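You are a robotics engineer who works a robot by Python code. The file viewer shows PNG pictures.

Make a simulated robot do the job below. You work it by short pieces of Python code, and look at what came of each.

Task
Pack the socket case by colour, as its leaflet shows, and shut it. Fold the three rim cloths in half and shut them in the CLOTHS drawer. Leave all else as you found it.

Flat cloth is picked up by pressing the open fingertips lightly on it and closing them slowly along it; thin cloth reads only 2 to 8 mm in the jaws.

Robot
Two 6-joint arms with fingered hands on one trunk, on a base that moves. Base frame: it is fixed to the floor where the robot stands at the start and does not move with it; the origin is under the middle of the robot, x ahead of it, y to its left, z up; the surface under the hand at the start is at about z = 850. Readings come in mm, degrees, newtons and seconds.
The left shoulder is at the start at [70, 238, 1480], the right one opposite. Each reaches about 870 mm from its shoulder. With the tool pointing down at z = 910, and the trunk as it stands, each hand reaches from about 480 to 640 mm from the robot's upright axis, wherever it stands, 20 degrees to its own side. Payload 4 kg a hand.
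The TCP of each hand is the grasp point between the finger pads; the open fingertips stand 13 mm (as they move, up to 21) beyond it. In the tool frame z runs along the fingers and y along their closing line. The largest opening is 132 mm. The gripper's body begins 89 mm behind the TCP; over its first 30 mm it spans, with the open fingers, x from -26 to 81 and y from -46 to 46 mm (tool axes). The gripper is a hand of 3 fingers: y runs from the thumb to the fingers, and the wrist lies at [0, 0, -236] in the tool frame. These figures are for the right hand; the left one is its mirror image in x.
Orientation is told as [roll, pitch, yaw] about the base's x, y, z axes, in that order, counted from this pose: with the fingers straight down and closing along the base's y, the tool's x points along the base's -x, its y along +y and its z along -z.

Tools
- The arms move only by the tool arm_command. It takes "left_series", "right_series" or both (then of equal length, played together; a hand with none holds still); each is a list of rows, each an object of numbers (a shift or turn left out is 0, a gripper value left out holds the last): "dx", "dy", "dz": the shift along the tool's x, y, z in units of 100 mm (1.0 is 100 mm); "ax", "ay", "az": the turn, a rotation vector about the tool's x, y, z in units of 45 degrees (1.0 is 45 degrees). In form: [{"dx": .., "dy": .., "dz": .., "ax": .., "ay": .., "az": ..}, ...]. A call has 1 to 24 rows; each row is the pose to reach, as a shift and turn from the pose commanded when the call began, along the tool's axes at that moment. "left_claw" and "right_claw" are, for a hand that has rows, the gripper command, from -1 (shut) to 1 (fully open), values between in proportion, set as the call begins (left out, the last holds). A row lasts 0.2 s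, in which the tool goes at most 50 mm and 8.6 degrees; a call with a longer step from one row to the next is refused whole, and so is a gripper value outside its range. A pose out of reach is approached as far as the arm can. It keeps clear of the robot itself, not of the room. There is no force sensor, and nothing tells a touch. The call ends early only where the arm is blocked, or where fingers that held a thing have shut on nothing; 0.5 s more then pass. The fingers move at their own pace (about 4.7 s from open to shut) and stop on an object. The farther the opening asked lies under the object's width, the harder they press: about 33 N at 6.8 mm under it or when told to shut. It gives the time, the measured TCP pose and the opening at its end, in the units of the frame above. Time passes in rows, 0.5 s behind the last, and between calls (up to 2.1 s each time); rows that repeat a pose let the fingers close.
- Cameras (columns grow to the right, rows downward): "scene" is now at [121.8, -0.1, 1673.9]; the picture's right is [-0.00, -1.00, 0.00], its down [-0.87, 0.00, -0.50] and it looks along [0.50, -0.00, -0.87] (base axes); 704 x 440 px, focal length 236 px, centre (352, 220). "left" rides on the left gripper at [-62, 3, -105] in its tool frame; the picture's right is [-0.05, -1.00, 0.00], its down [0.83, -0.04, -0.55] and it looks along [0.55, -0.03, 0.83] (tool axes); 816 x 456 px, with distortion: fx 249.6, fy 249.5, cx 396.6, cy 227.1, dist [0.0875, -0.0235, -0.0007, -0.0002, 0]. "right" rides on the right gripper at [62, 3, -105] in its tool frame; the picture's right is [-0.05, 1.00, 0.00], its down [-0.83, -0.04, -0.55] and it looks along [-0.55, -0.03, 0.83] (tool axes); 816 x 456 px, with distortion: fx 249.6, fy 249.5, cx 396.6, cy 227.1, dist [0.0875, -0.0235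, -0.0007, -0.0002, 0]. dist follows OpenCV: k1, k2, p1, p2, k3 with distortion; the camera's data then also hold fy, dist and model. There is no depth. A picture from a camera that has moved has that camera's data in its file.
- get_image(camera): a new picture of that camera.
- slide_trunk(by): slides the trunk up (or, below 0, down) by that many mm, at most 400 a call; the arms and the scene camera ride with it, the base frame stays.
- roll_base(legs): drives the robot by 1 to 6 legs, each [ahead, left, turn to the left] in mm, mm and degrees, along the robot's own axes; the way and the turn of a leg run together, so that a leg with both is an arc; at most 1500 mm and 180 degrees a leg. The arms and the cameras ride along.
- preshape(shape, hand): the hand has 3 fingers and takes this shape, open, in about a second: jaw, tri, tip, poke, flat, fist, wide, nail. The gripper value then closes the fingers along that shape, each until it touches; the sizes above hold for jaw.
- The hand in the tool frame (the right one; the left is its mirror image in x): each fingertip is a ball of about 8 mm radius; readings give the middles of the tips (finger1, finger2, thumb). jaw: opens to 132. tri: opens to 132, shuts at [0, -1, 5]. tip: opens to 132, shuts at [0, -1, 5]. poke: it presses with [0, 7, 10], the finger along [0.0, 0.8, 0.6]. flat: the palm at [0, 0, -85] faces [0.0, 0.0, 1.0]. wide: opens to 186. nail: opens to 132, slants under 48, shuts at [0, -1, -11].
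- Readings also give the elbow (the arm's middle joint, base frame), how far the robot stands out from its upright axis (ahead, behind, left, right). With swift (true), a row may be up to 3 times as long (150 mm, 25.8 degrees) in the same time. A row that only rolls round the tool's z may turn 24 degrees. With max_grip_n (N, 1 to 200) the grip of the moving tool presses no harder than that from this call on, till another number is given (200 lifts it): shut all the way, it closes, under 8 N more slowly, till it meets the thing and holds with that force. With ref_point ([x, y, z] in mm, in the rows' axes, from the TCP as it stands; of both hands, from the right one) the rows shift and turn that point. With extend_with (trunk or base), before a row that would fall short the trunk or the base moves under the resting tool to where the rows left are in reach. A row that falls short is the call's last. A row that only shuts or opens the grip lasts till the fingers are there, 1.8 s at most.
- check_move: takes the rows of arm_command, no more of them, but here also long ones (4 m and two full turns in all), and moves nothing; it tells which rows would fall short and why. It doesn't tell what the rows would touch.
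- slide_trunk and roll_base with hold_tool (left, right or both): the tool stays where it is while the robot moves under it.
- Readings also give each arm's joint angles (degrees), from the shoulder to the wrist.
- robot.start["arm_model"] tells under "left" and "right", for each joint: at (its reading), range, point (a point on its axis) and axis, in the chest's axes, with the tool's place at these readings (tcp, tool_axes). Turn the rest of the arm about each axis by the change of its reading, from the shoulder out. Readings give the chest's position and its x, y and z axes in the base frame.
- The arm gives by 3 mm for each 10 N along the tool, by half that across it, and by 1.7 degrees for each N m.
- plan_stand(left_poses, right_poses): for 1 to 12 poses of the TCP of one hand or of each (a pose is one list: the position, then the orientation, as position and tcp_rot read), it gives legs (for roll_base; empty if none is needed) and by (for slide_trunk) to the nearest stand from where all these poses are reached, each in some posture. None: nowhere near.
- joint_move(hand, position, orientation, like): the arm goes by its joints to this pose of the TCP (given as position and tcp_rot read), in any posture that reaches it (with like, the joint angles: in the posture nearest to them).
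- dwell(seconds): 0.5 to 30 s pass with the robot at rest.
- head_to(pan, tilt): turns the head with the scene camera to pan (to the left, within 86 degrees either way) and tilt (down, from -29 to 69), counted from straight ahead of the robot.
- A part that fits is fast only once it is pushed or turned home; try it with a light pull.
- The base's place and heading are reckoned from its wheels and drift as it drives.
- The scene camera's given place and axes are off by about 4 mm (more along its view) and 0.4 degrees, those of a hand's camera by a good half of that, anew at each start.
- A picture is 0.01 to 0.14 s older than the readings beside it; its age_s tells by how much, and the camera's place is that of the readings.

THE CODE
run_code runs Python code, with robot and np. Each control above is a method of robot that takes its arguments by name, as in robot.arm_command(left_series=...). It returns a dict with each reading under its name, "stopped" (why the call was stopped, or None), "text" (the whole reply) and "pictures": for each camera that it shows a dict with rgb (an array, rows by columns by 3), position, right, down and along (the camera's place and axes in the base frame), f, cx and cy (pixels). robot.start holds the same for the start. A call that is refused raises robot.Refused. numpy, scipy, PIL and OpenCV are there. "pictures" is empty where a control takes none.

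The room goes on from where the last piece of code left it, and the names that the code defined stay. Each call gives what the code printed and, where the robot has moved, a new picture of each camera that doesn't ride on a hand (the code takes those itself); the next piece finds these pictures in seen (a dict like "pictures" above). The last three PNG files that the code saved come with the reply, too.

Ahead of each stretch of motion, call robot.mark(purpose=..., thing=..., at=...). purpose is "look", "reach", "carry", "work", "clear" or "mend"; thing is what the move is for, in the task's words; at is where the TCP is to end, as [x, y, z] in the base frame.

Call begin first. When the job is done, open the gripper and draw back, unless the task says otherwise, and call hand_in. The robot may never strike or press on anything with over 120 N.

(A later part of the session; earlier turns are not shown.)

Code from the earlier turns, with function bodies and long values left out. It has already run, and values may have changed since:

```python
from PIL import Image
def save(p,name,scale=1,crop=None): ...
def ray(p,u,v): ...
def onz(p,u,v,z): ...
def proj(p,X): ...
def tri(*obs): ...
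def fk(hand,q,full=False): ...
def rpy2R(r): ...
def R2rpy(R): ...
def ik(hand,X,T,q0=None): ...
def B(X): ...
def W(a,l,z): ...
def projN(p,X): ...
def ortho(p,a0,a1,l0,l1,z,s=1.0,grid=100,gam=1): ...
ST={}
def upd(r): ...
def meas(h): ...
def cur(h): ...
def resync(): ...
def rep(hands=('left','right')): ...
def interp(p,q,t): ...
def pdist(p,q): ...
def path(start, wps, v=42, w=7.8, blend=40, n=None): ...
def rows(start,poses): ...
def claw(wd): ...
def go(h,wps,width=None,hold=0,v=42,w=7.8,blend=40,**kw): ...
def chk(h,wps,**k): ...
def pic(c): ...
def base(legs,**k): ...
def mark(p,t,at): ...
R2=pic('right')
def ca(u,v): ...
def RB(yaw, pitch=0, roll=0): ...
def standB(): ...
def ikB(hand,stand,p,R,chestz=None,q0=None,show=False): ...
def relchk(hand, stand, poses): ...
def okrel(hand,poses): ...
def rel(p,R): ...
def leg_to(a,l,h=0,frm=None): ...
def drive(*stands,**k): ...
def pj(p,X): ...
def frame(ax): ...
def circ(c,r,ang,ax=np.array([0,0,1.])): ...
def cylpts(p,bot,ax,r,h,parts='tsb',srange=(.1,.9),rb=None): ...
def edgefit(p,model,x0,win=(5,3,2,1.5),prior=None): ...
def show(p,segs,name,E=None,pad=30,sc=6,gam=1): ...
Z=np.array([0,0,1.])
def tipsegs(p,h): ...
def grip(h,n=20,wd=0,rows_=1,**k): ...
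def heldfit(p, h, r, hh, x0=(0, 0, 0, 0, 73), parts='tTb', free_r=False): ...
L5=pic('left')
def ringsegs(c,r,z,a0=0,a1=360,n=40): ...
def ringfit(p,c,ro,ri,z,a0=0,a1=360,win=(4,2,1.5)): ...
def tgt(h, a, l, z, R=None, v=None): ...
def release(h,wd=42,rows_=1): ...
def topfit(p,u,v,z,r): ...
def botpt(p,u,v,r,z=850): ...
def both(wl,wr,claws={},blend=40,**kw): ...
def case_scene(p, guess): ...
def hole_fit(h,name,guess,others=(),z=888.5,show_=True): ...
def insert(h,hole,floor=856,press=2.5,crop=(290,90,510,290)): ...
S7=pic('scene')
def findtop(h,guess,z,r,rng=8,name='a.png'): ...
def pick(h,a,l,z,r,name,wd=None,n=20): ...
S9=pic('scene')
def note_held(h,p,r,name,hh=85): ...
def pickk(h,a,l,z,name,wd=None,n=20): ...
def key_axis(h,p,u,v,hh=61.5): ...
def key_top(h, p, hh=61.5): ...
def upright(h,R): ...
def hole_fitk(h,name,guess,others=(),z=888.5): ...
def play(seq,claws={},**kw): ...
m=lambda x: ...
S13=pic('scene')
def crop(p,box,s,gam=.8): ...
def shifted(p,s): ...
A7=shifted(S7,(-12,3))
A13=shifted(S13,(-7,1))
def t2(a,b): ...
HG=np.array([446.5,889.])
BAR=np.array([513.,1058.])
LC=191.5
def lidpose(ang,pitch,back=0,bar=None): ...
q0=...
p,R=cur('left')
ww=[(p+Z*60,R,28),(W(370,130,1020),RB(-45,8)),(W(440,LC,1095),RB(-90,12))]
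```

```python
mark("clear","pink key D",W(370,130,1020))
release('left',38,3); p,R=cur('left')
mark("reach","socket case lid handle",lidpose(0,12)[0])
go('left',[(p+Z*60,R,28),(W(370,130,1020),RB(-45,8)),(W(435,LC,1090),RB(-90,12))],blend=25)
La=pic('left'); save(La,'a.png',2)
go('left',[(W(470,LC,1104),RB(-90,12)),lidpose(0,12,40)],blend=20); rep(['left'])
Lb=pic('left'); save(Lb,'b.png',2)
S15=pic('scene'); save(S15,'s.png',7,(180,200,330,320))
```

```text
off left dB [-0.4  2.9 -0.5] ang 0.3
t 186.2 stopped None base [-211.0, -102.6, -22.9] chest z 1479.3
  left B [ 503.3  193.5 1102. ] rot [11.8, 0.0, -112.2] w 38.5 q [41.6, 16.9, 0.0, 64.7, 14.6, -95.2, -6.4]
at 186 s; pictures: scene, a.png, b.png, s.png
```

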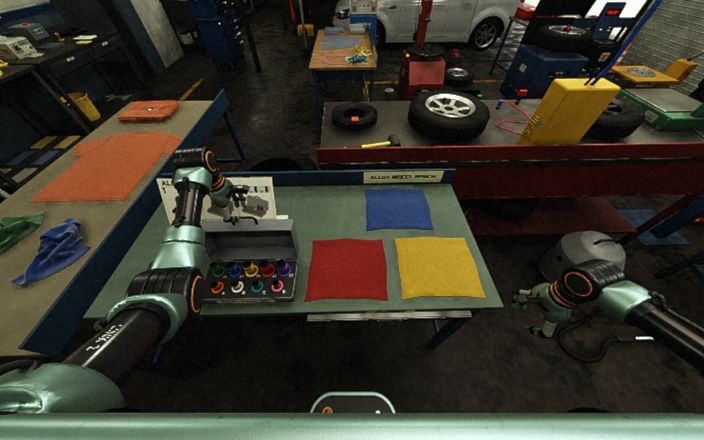

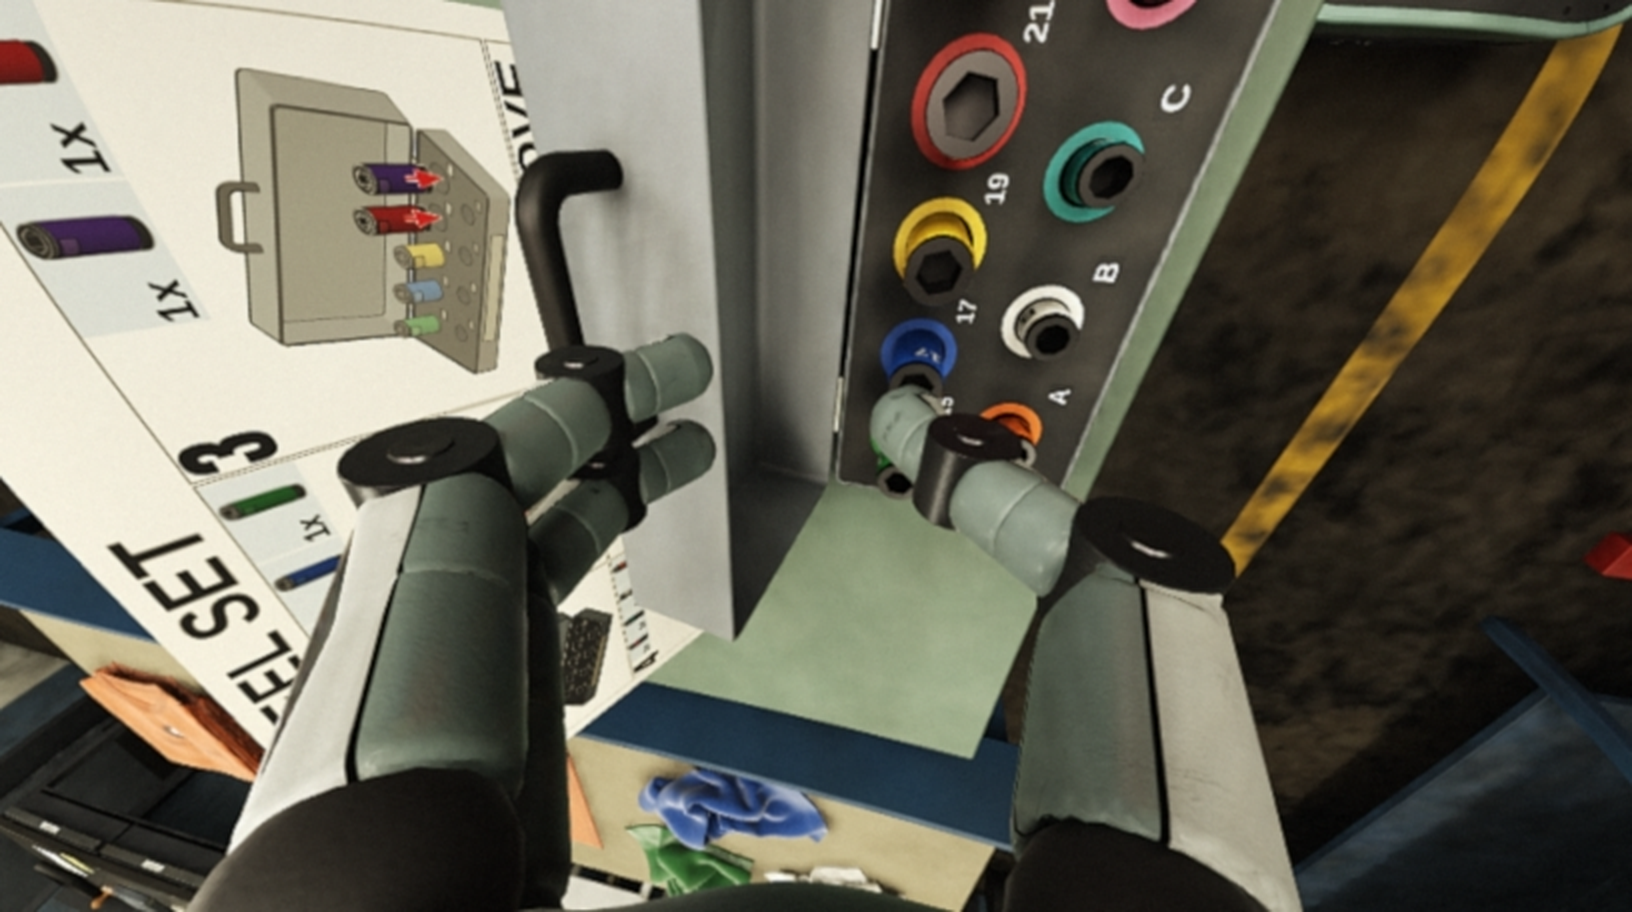

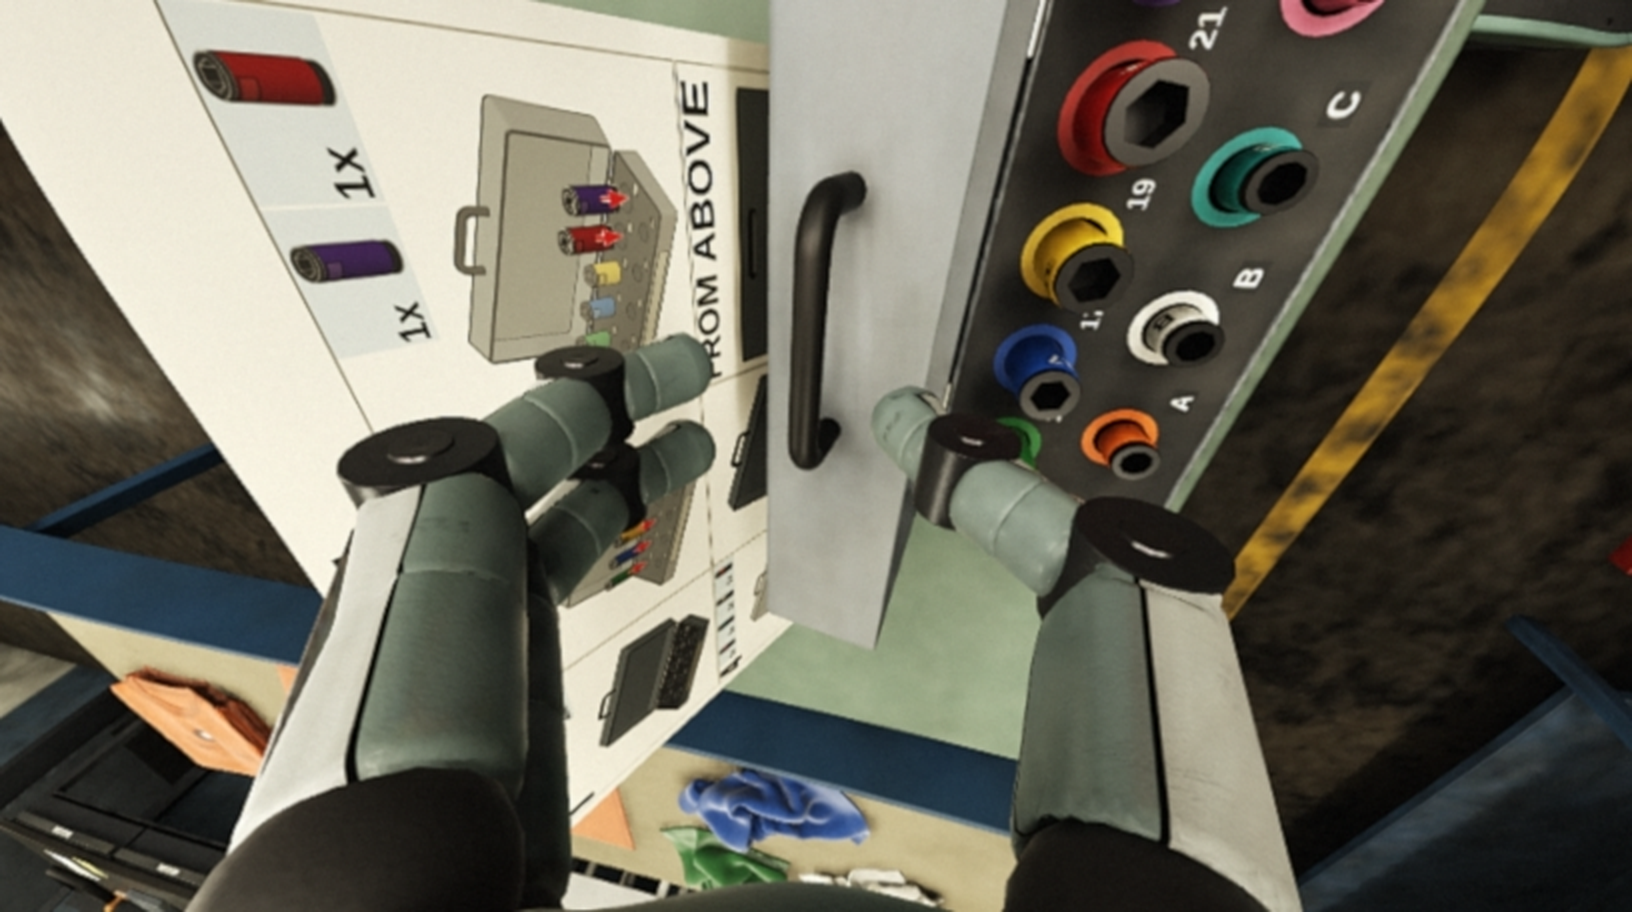

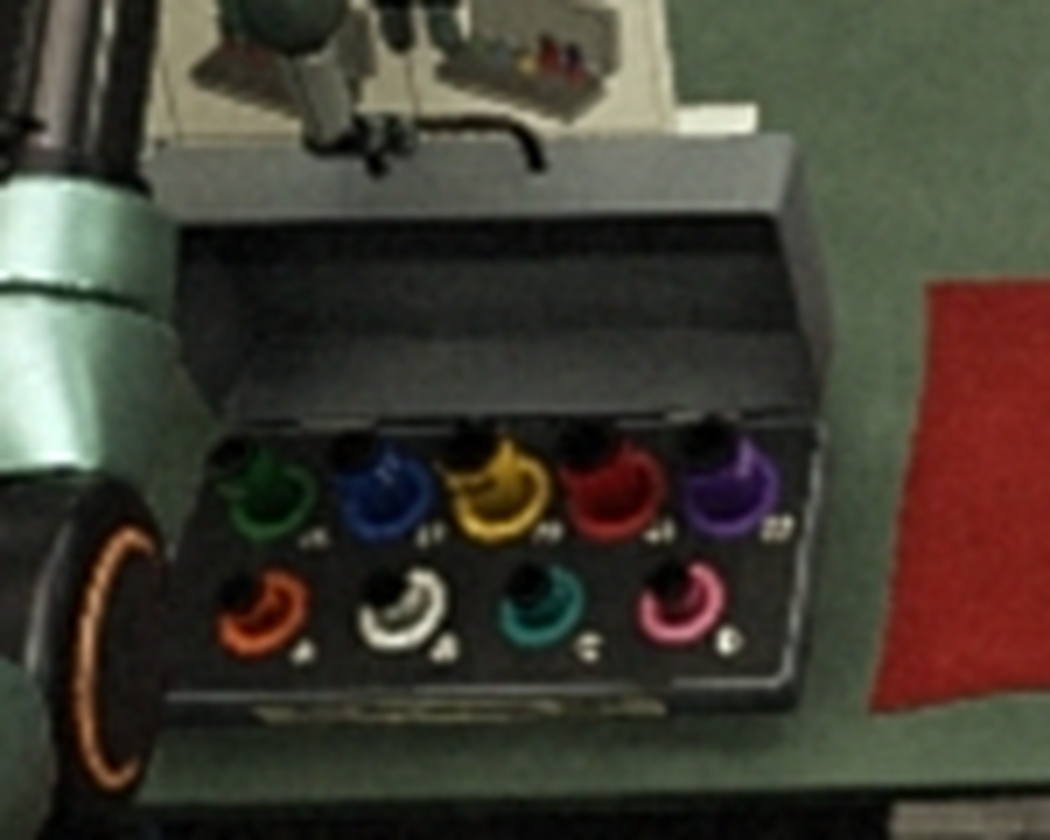

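```python
def tri2(*obs):
    A_=np.zeros((2,2));b=np.zeros(2)
    for p,u,v in obs:
        o,d=ray(p,u/2,v/2); o=B(o)[[0,2]]; d=B(d)[[0,2]]; d/=np.linalg.norm(d); M=np.eye(2)-np.outer(d,d); A_+=M;b+=M@o
    return np.linalg.solve(A_,b)
bar=tri2((La,554,290),(Lb,809,310)); rim=tri2((La,715,300),(Lb,936,320)); hg=tri2((La,839,405),(Lb,1036,30)); fe=tri2((La,1170,215),(Lb,1335,225))
print('bar',bar,'rim',rim,'hinge',hg,'front edge',fe)
print('post',B(tri((La,603/2,170/2),(Lb,848/2,190/2))[0]),'rimcorner',B(tri((La,735/2,638/2),(Lb,876/2,648/2))[0]))
print('hinge z889',B(onz(La,839/2,405/2,889)),B(onz(La,877/2,25/2,889)),B(onz(Lb,1036/2,30/2,889)))
o,d=ray(Lb,405,230); print('far end',B(o+d*(bar[1]-o[2])/d[2])); o,d=ray(Lb,416,92); print('near end',B(o+d*(bar[1]-4-o[2])/d[2]))
```

```text
bar [ 507.1 1068. ] rim [ 470.5 1042.9] hinge [440.8 875.1] front edge [306.2 917.5]
post [ 502.6  148.7 1041.4] rimcorner [ 465.1  346.8 1042.9]
hinge z889 [439.8 291.1 889. ] [444.4 100.3 889. ] [442.7  98.4 889. ]
far end [ 503.   224.8 1068. ]
near end [ 504.4  144.8 1064. ]
at 186 s; pictures: none, as the robot has not moved
```

```python
BAR=np.array([505.,1068.]); HG=np.array([441.8,889.]); LC=185
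go('left',[lidpose(0,12,15)+(15,),lidpose(0,12,-2)+(12,)],blend=5)
grip('left',12); rep(['left'])
save(pic('left'),'a.png',3,(220,60,580,330))
```

```text
grip 6.8 [[-11.3, 10.5, 5.3], [11.7, 11.1, 5.3], [0.2, -11.0, 4.3]] t 190.0
t 190.0 stopped None base [-211.0, -102.6, -22.9] chest z 1479.3
  left B [ 504.8  187.1 1070.1] rot [11.9, 0.0, -112.2] w 6.8 q [40.4, 15.5, 0.0, 61.3, 13.5, -90.4, -6.6]
at 190 s; pictures: scene, a.png
```

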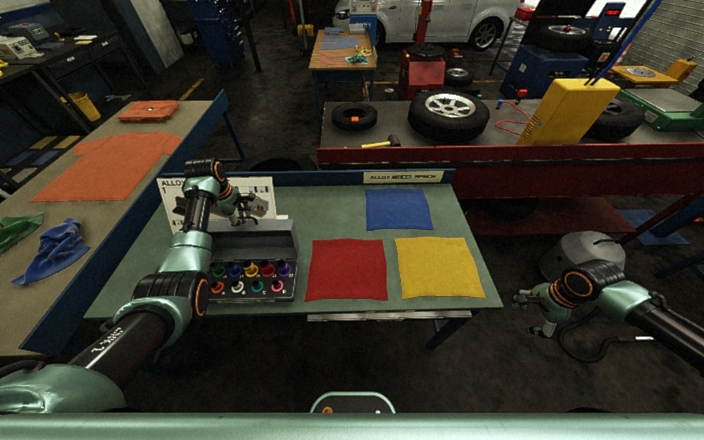

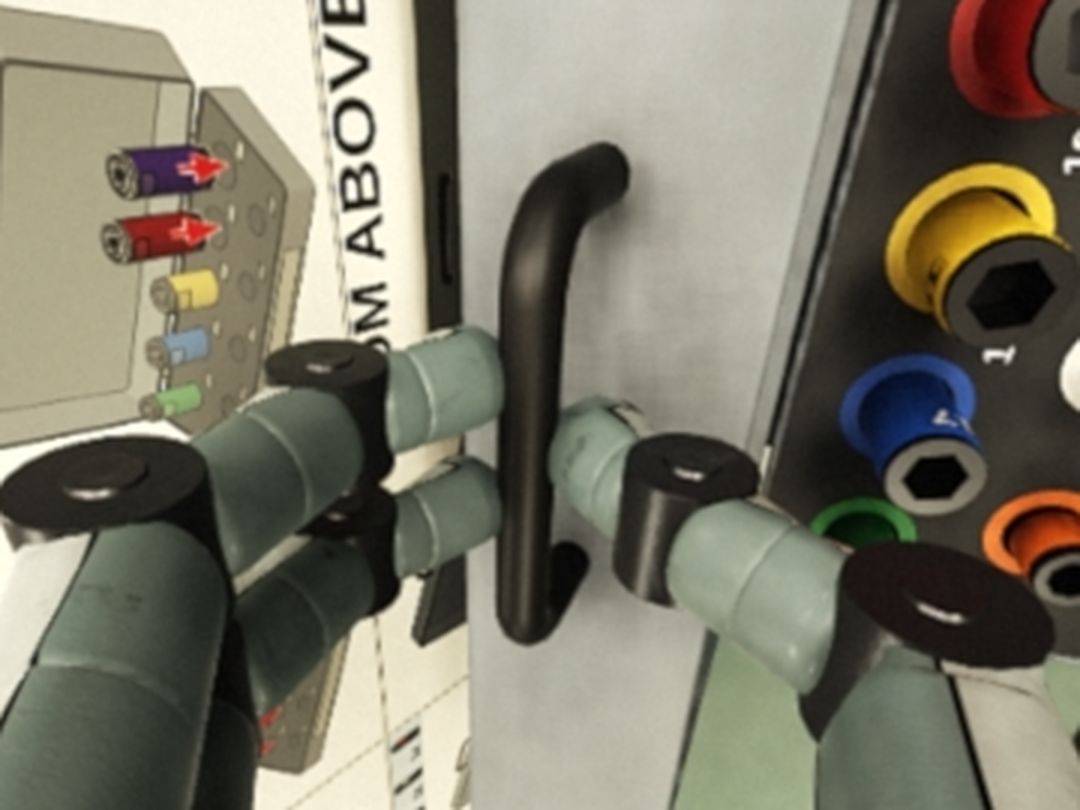

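```python
def arc(angs): return [lidpose(a,12+a*42/99.4,-2) for a in angs]
mark("work","socket case lid",lidpose(99.4,54,-2)[0])
play({'left':arc([2,6,12,19,26,33,40,47,54,61,68,74,78,80])}); rep(['left']); print(B(meas('left')[0]-cur('left')[0]),ST['left_fingertips'])
save(pic('left'),'a.png',2); save(pic('scene'),'s.png',7,(180,200,330,330))
```

```text
off left dB [-3.6  0.5  0.8] ang 0.4
t 193.3 stopped None base [-211.1, -102.6, -22.8] chest z 1479.3
  left B [270.8 185.5 985.2] rot [46.0, -0.3, -112.5] w 4.0 q [-32.6, 35.7, 0.0, 113.6, 11.9, -33.5, 25.8]
[-3.6  0.5  0.8] [[-12.0, 9.2, 4.8], [11.8, 8.2, 5.1], [0.1, -10.0, 3.0]]
at 193 s; pictures: scene, a.png, s.png
```

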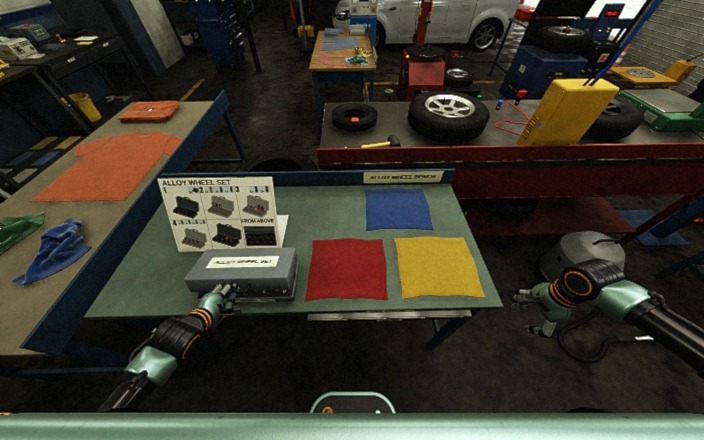

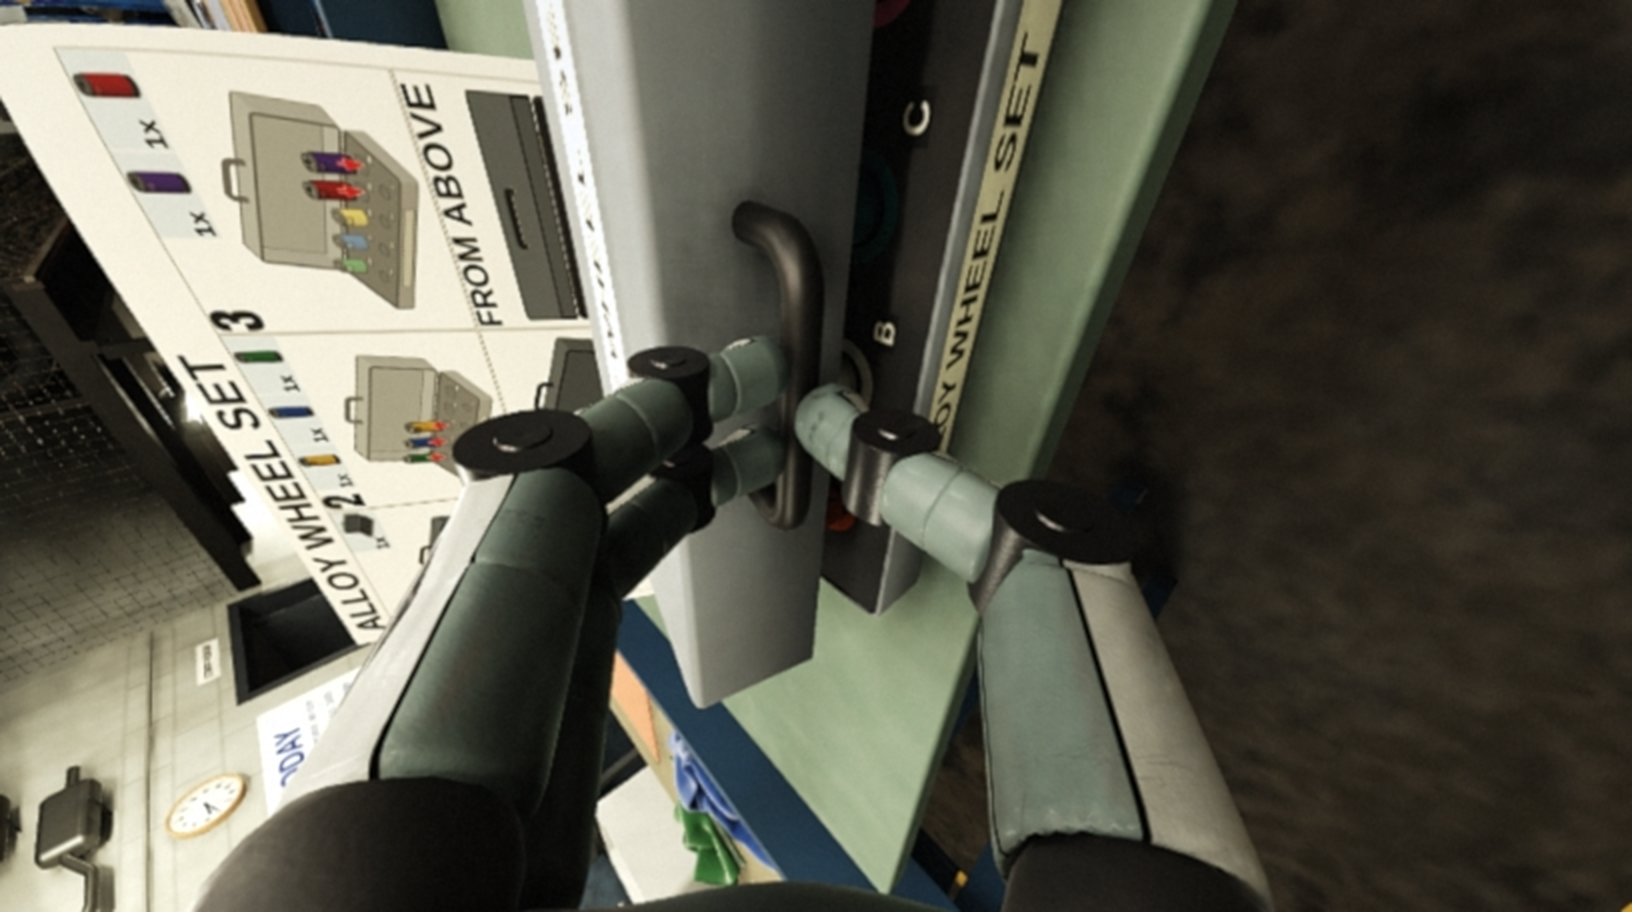

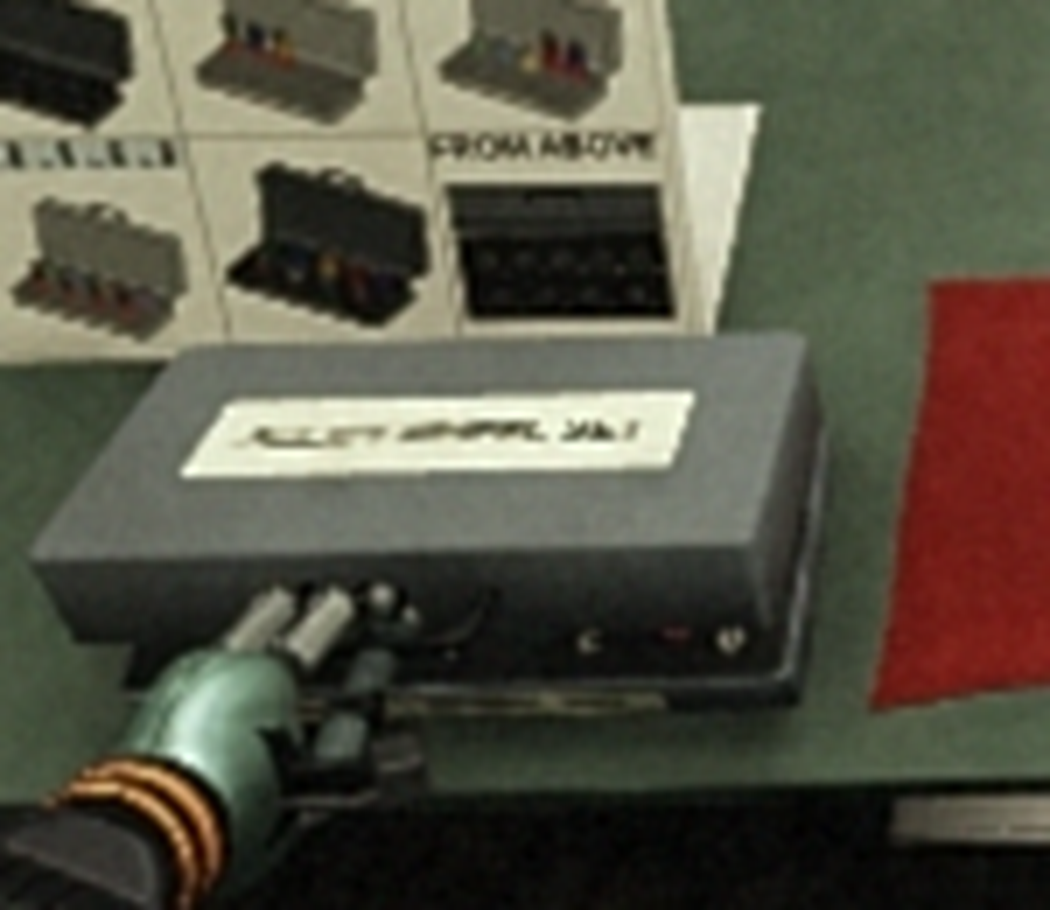

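```python
try: play({'left':arc([82,85.5,89,92,94.5,96.5,98,99.4,100])})
except RuntimeError: pass
rep(['left']); print(B(meas('left')[0]-cur('left')[0]),ST['left_fingertips'])
save(pic('left'),'a.png',2); save(pic('scene'),'s.png',7,(180,200,330,330))
```

```text
off left dB [-1.6  0.6  8. ] ang 1.0
t 195.5 stopped None base [-211.0, -102.6, -22.8] chest z 1479.5
  left B [250.5 185.6 929.9] rot [55.2, 0.0, -112.7] w 5.8 q [-33.6, 25.7, 0.0, 99.4, 2.2, -10.7, 23.7]
[-1.6  0.6  8. ] [[-11.8, 11.3, 5.6], [11.9, 11.3, 5.3], [0.5, -6.6, 1.6]]
at 196 s; pictures: scene, a.png, s.png
```

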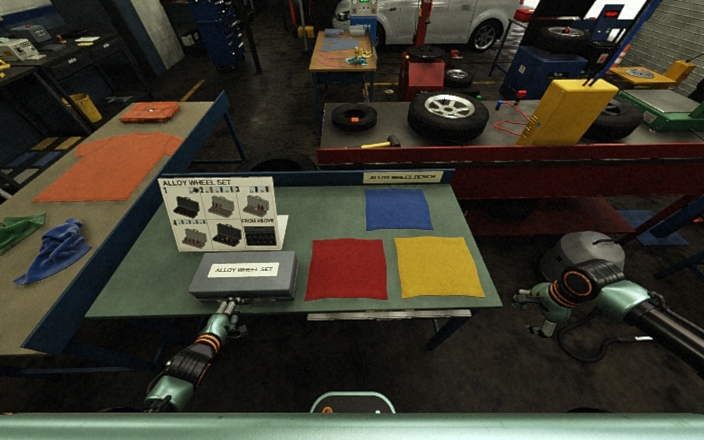

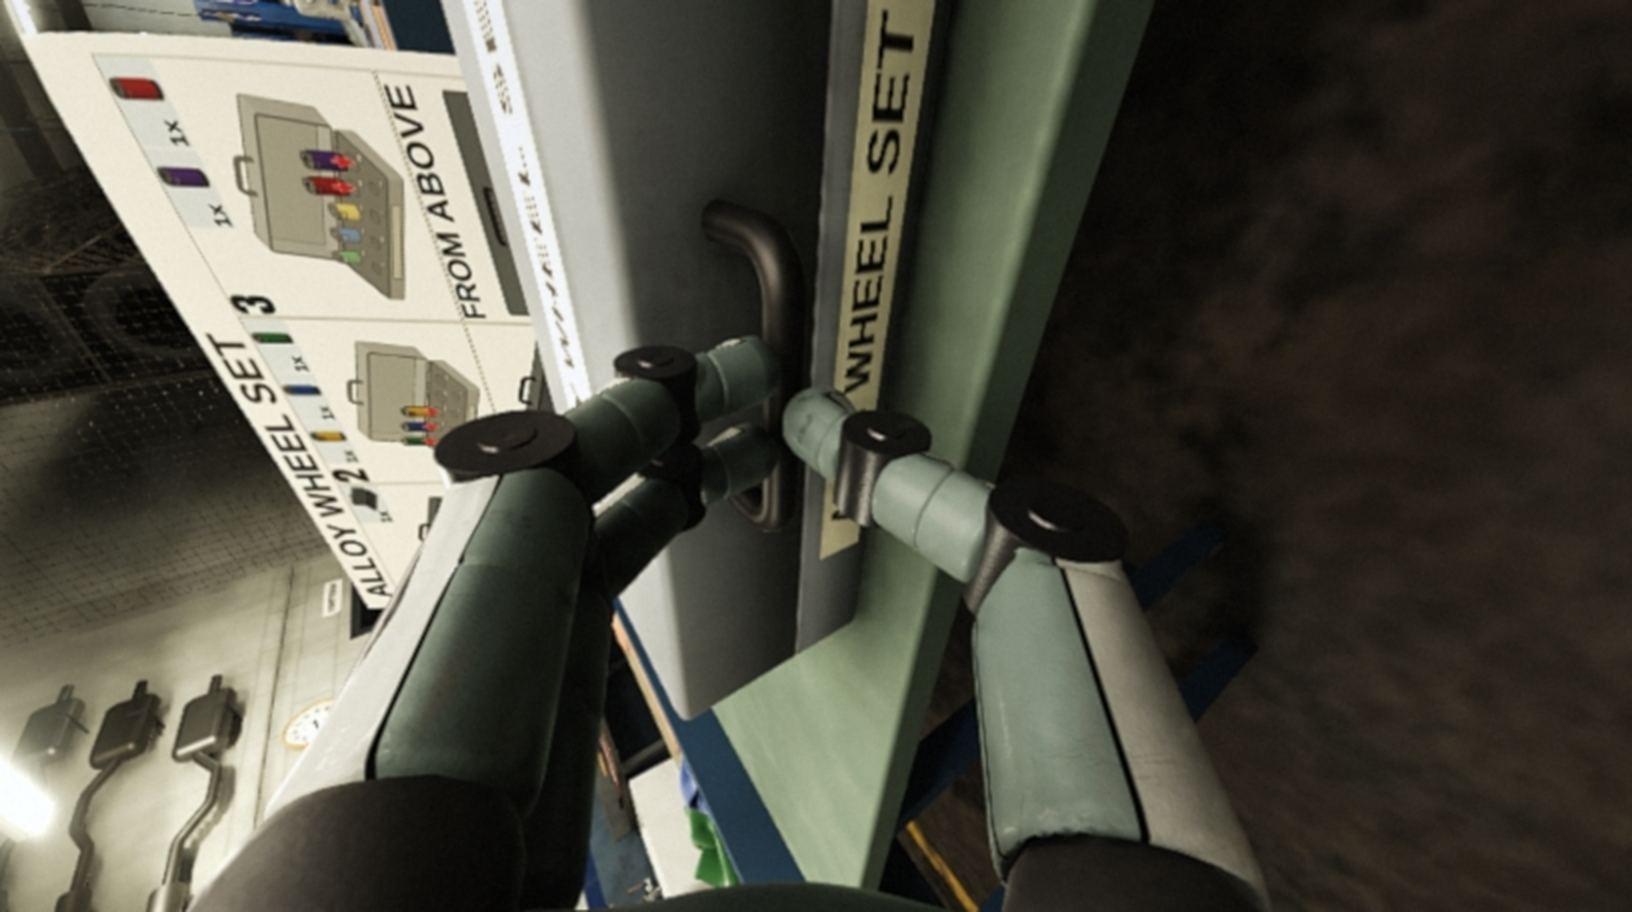

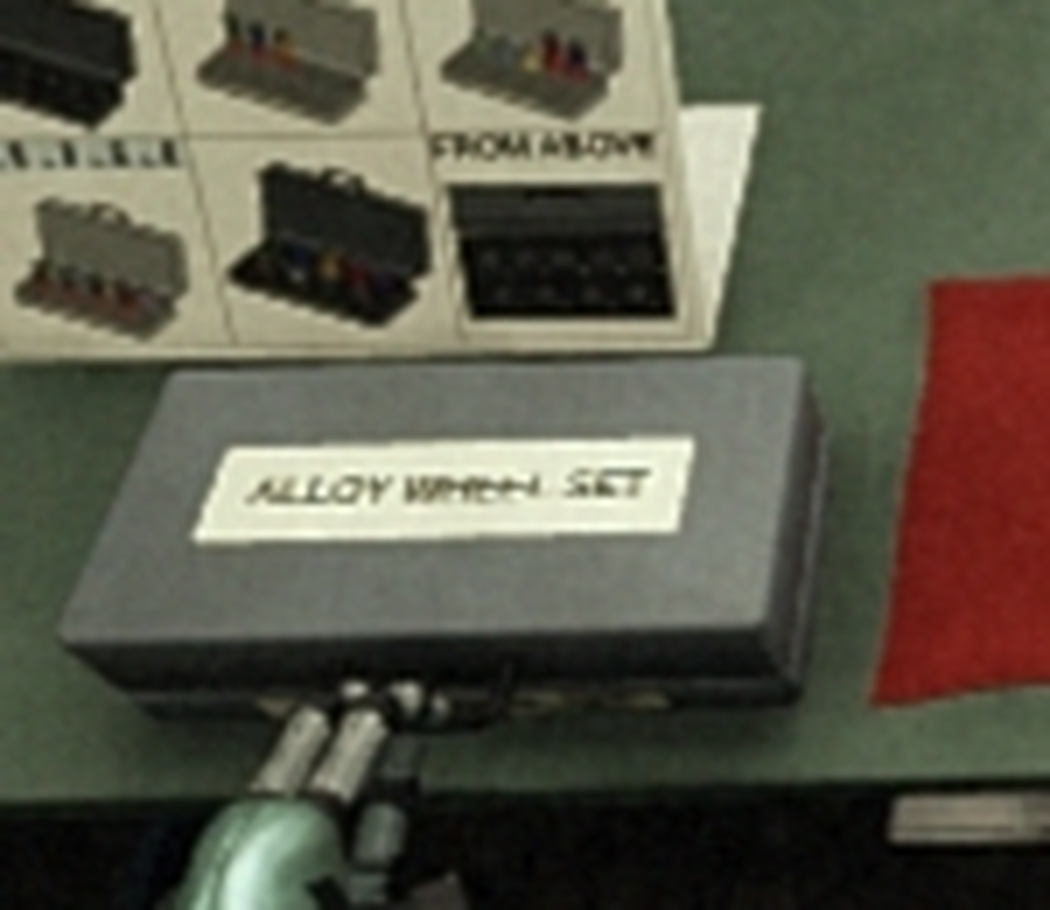

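```python
mark("clear","socket case lid",W(190,186,985))
m_=meas('left'); R=cur('left')[1]
play({'left':[(m_[0]+W(0,0,0.5),R)]*2},{'left':claw(24)})
go('left',[(m_[0]-R[:,2]*45+Z*5,R)],v=25)
rep(['left'])
Lc=pic('left'); Image.fromarray(np.rot90(crop(Lc,(280,0,560,400),3.5,.6),-1)).save('a.png')
S16=pic('scene'); Image.fromarray(ortho(S16,150,950,-800,50,850,1.5,50)).save('b.png')
```

```text
t 198.0 stopped None base [-211.0, -102.6, -22.9] chest z 1479.3
  left B [213.1 187.6 960.5] rot [54.2, 0.0, -112.5] w 24.1 q [-43.8, 32.4, 0.0, 109.8, -19.5, -13.9, 51.5]
at 198 s; pictures: scene, a.png, b.png
```

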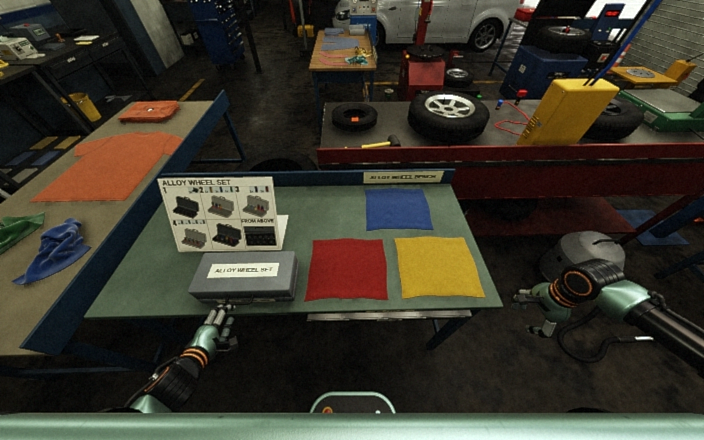

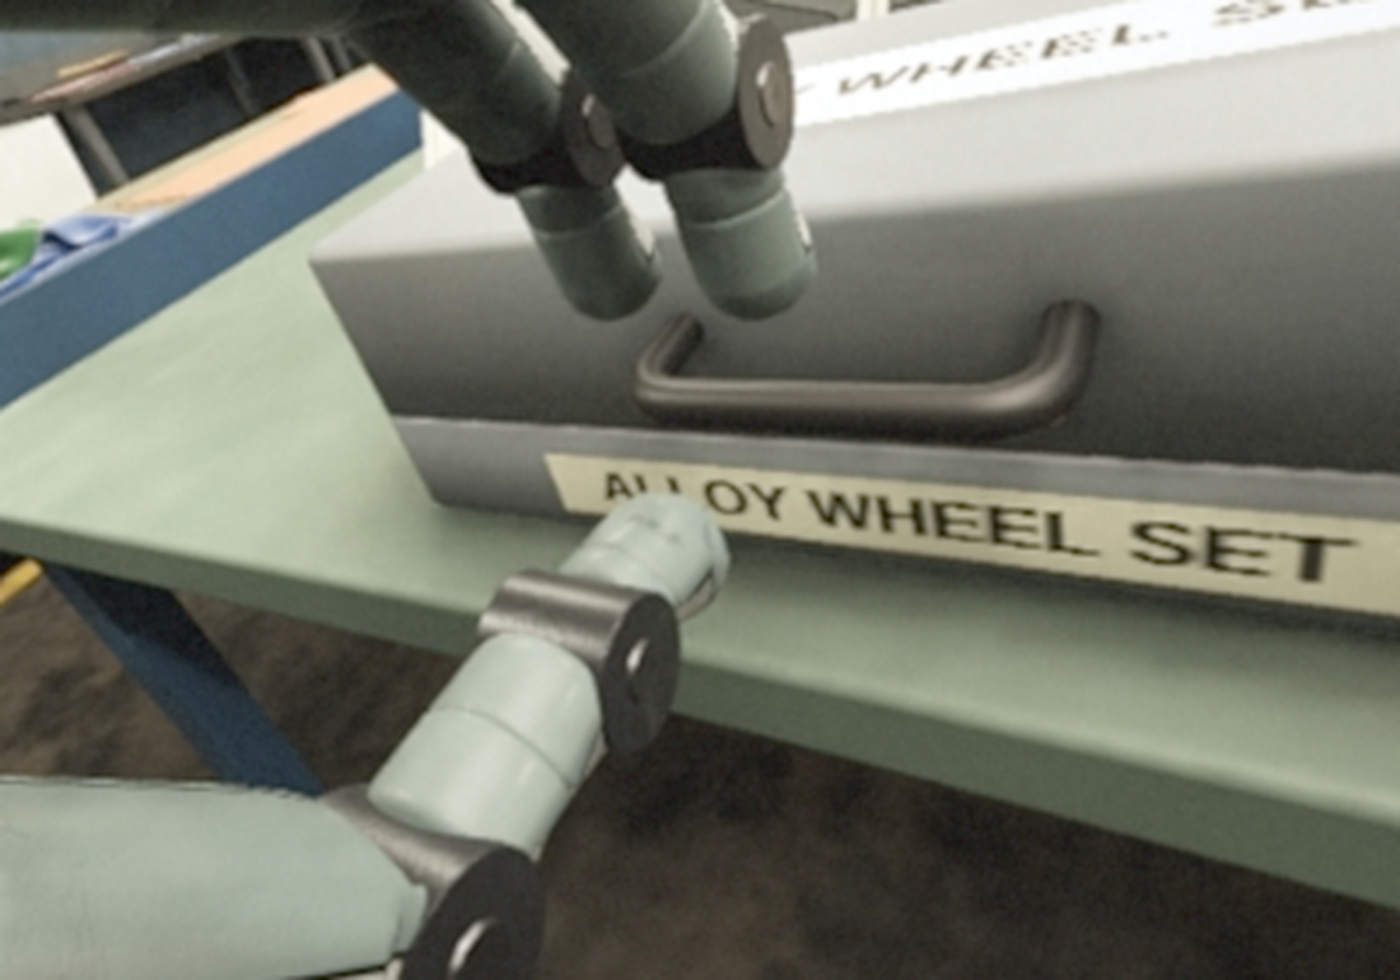

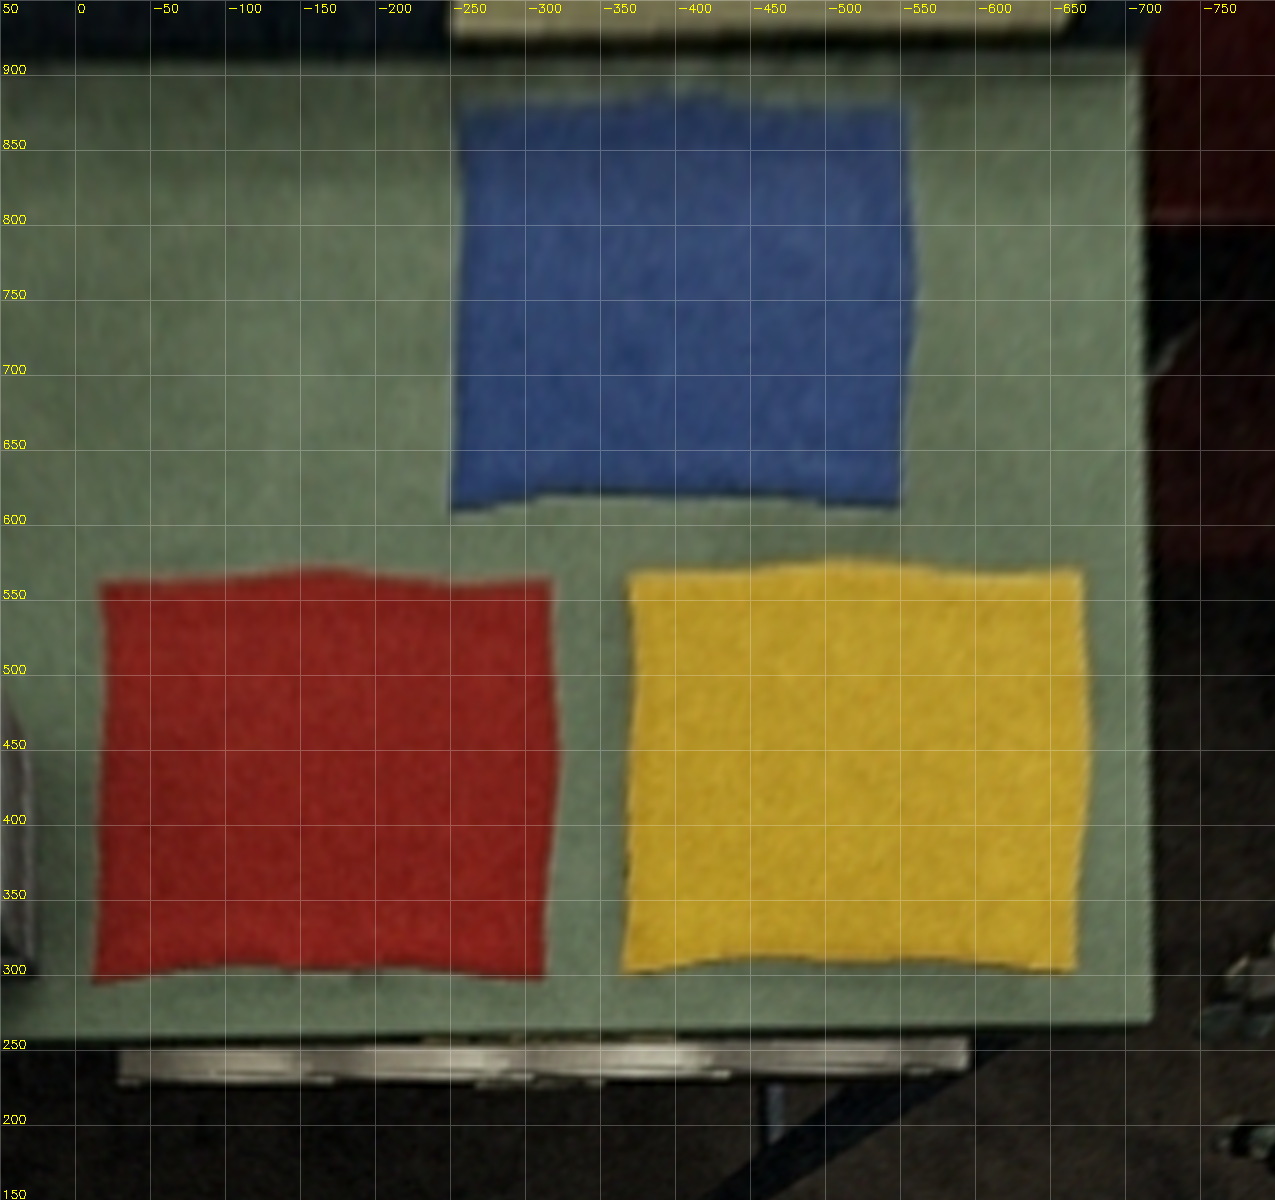

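```python
R16=pic('right'); rep(['right'])
Image.fromarray(crop(R16,(0,0,816,456),2,.55)).save('a.png')
Image.fromarray(crop(R2,(220,220,560,320),4.5,.5)[::-1,::-1]).save('b.png')
Image.fromarray(np.vstack([crop(S16,(295,295,485,335),7,.55),crop(S9,(260,372,480,412),7*190/220,.55)[:,:1330]])).save('c.png')
```

```text
t 198.0 stopped None base [-211.0, -102.6, -22.9] chest z 1479.3
  right B [ 182.9 -655.6 1011.3] rot [0.2, 0.1, -112.8] w 41.4 q [-23.5, 66.3, 0.0, 106.7, 60.9, -73.7, 15.7]
at 198 s; pictures: a.png, b.png, c.png
```

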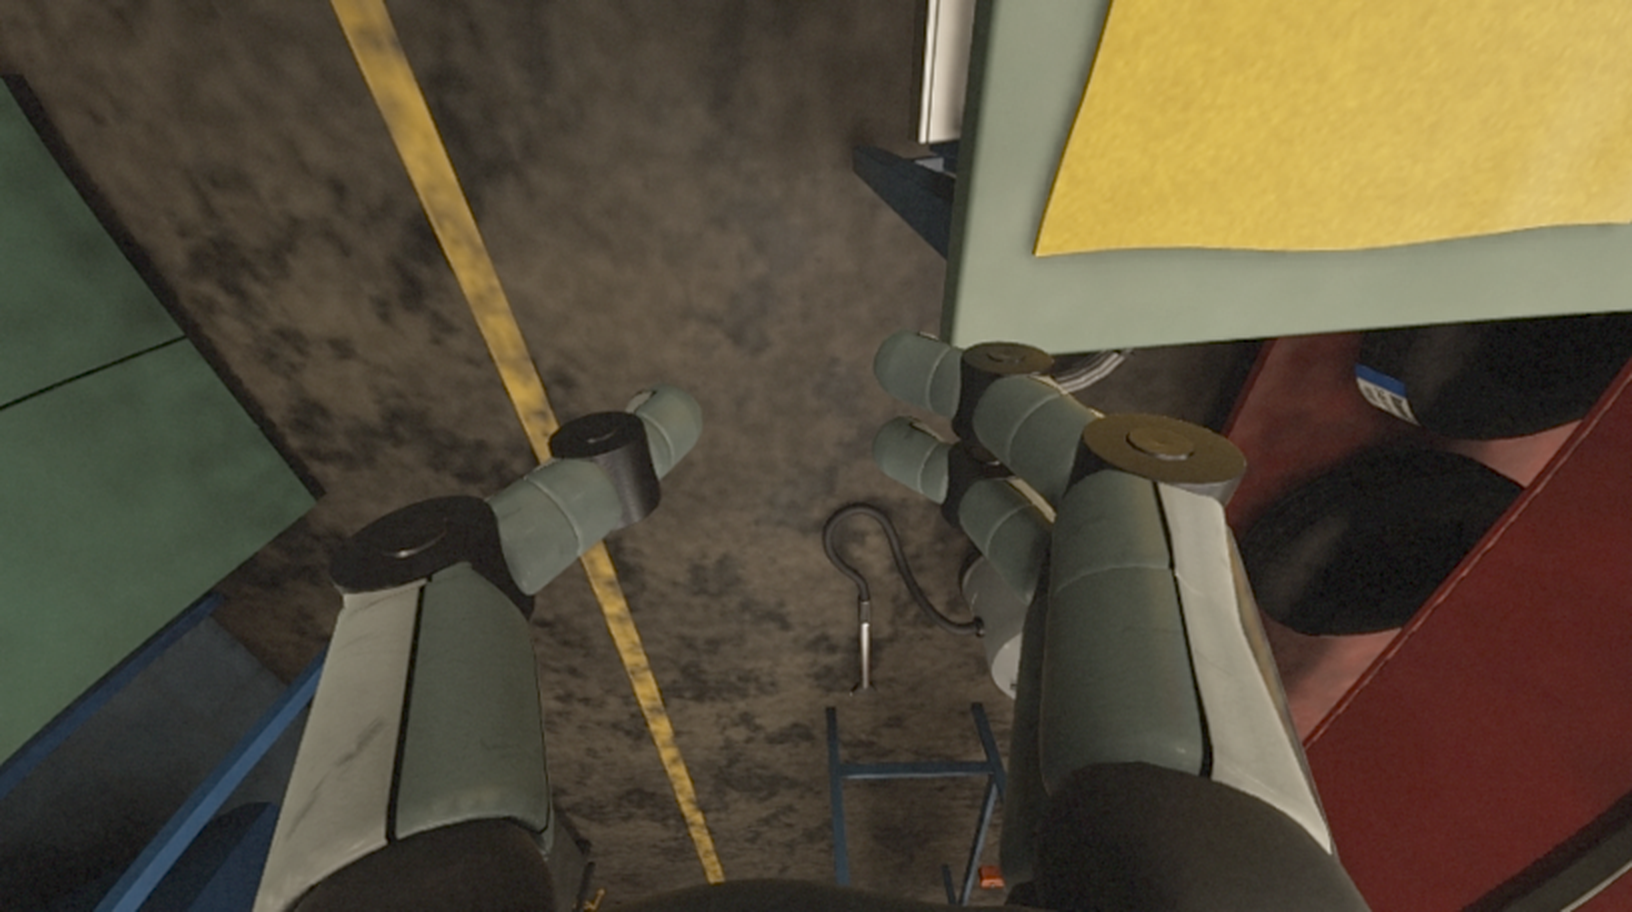

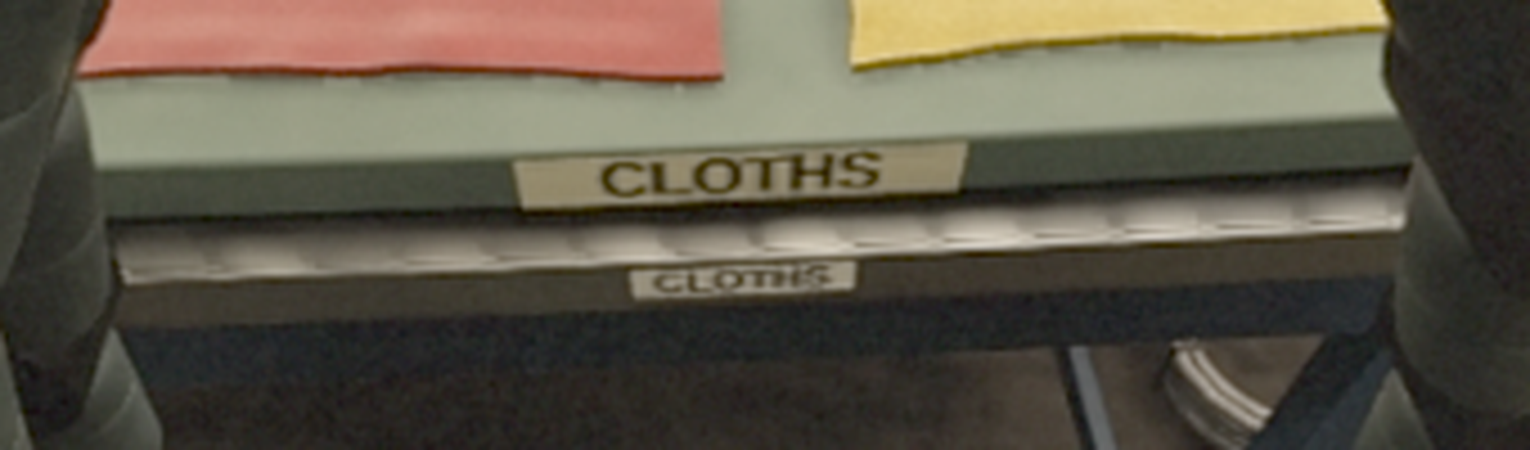

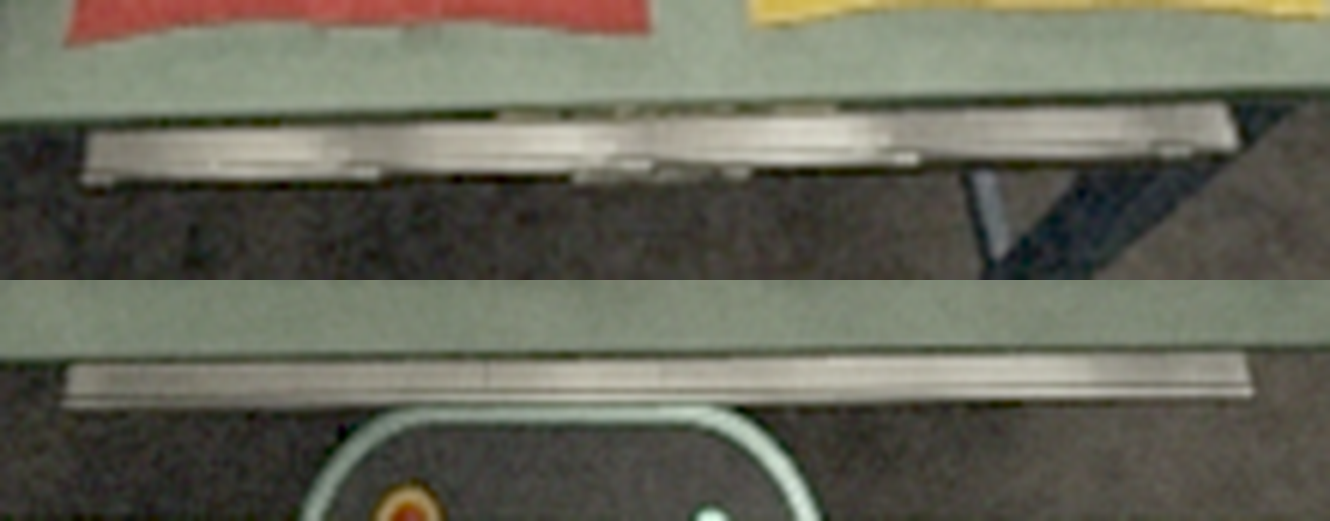

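```python
X,e=tri((R16,921/2,142/2),(S16,295+1240/7,295+149/7)); print('rail front right',B(X),e)
print('bench corner',B(onz(R16,956/2,345/2,850)),B(onz(R16,975/2,142/2,850)),B(onz(R16,993/2,10/2,850)))
print('yellow corner',B(onz(R16,1036/2,255/2,853)))
# R2 crop coordinates (rotated by 180)
def r2(u,v): return 560-u/4.5,320-v/4.5
def atA(p,u,v,A_):
    o,d=ray(p,u,v); o,d=B(o),B(d); return o+d*(A_-o[0])/d[0]
e0=B(onz(R2,*r2(1100,133),850)); print('edge',e0)
print('edge low',atA(R2,*r2(1100,186),e0[0]))
for A_ in (-20,-10,0,10,20,30): print(A_,'rail front',atA(R2,*r2(1100,246),e0[0]+A_),'front bottom',atA(R2,*r2(1100,289),e0[0]+A_),'apron',atA(R2,*r2(1100,345),e0[0]+A_))
Image.fromarray(crop(R16,(430,0,530,110),9,.6)).save('a.png')
```

```text
rail front right [ 246.9 -609.9  821. ] [0.8, 0.8]
bench corner [ 269.7 -703.2  850. ] [ 265.2 -609.9  850. ] [ 265.1 -567.9  850. ]
yellow corner [ 301.2 -658.5  853. ]
edge [ 265.  -453.2  850. ]
edge low [ 265.  -460.9  822.4]
-20 rail front [ 245.  -459.8  809.6] front bottom [ 245.  -467.1  783. ] apron [ 245.  -477.7  744. ]
-10 rail front [ 255.  -465.2  798.3] front bottom [ 255.  -472.7  770.8] apron [ 255.  -483.7  730.5]
0 rail front [ 265.  -470.6  787. ] front bottom [ 265.  -478.3  758.6] apron [ 265.  -489.6  717. ]
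10 rail front [ 275.  -475.9  775.8] front bottom [ 275.  -483.9  746.4] apron [ 275.  -495.6  703.5]
20 rail front [ 285.  -481.3  764.5] front bottom [ 285.  -489.5  734.3] apron [ 285.  -501.5  690. ]
30 rail front [ 295.  -486.6  753.2] front bottom [ 295.  -495.1  722.1] apron [ 295.  -507.5  676.5]
at 198 s; pictures: a.png
```

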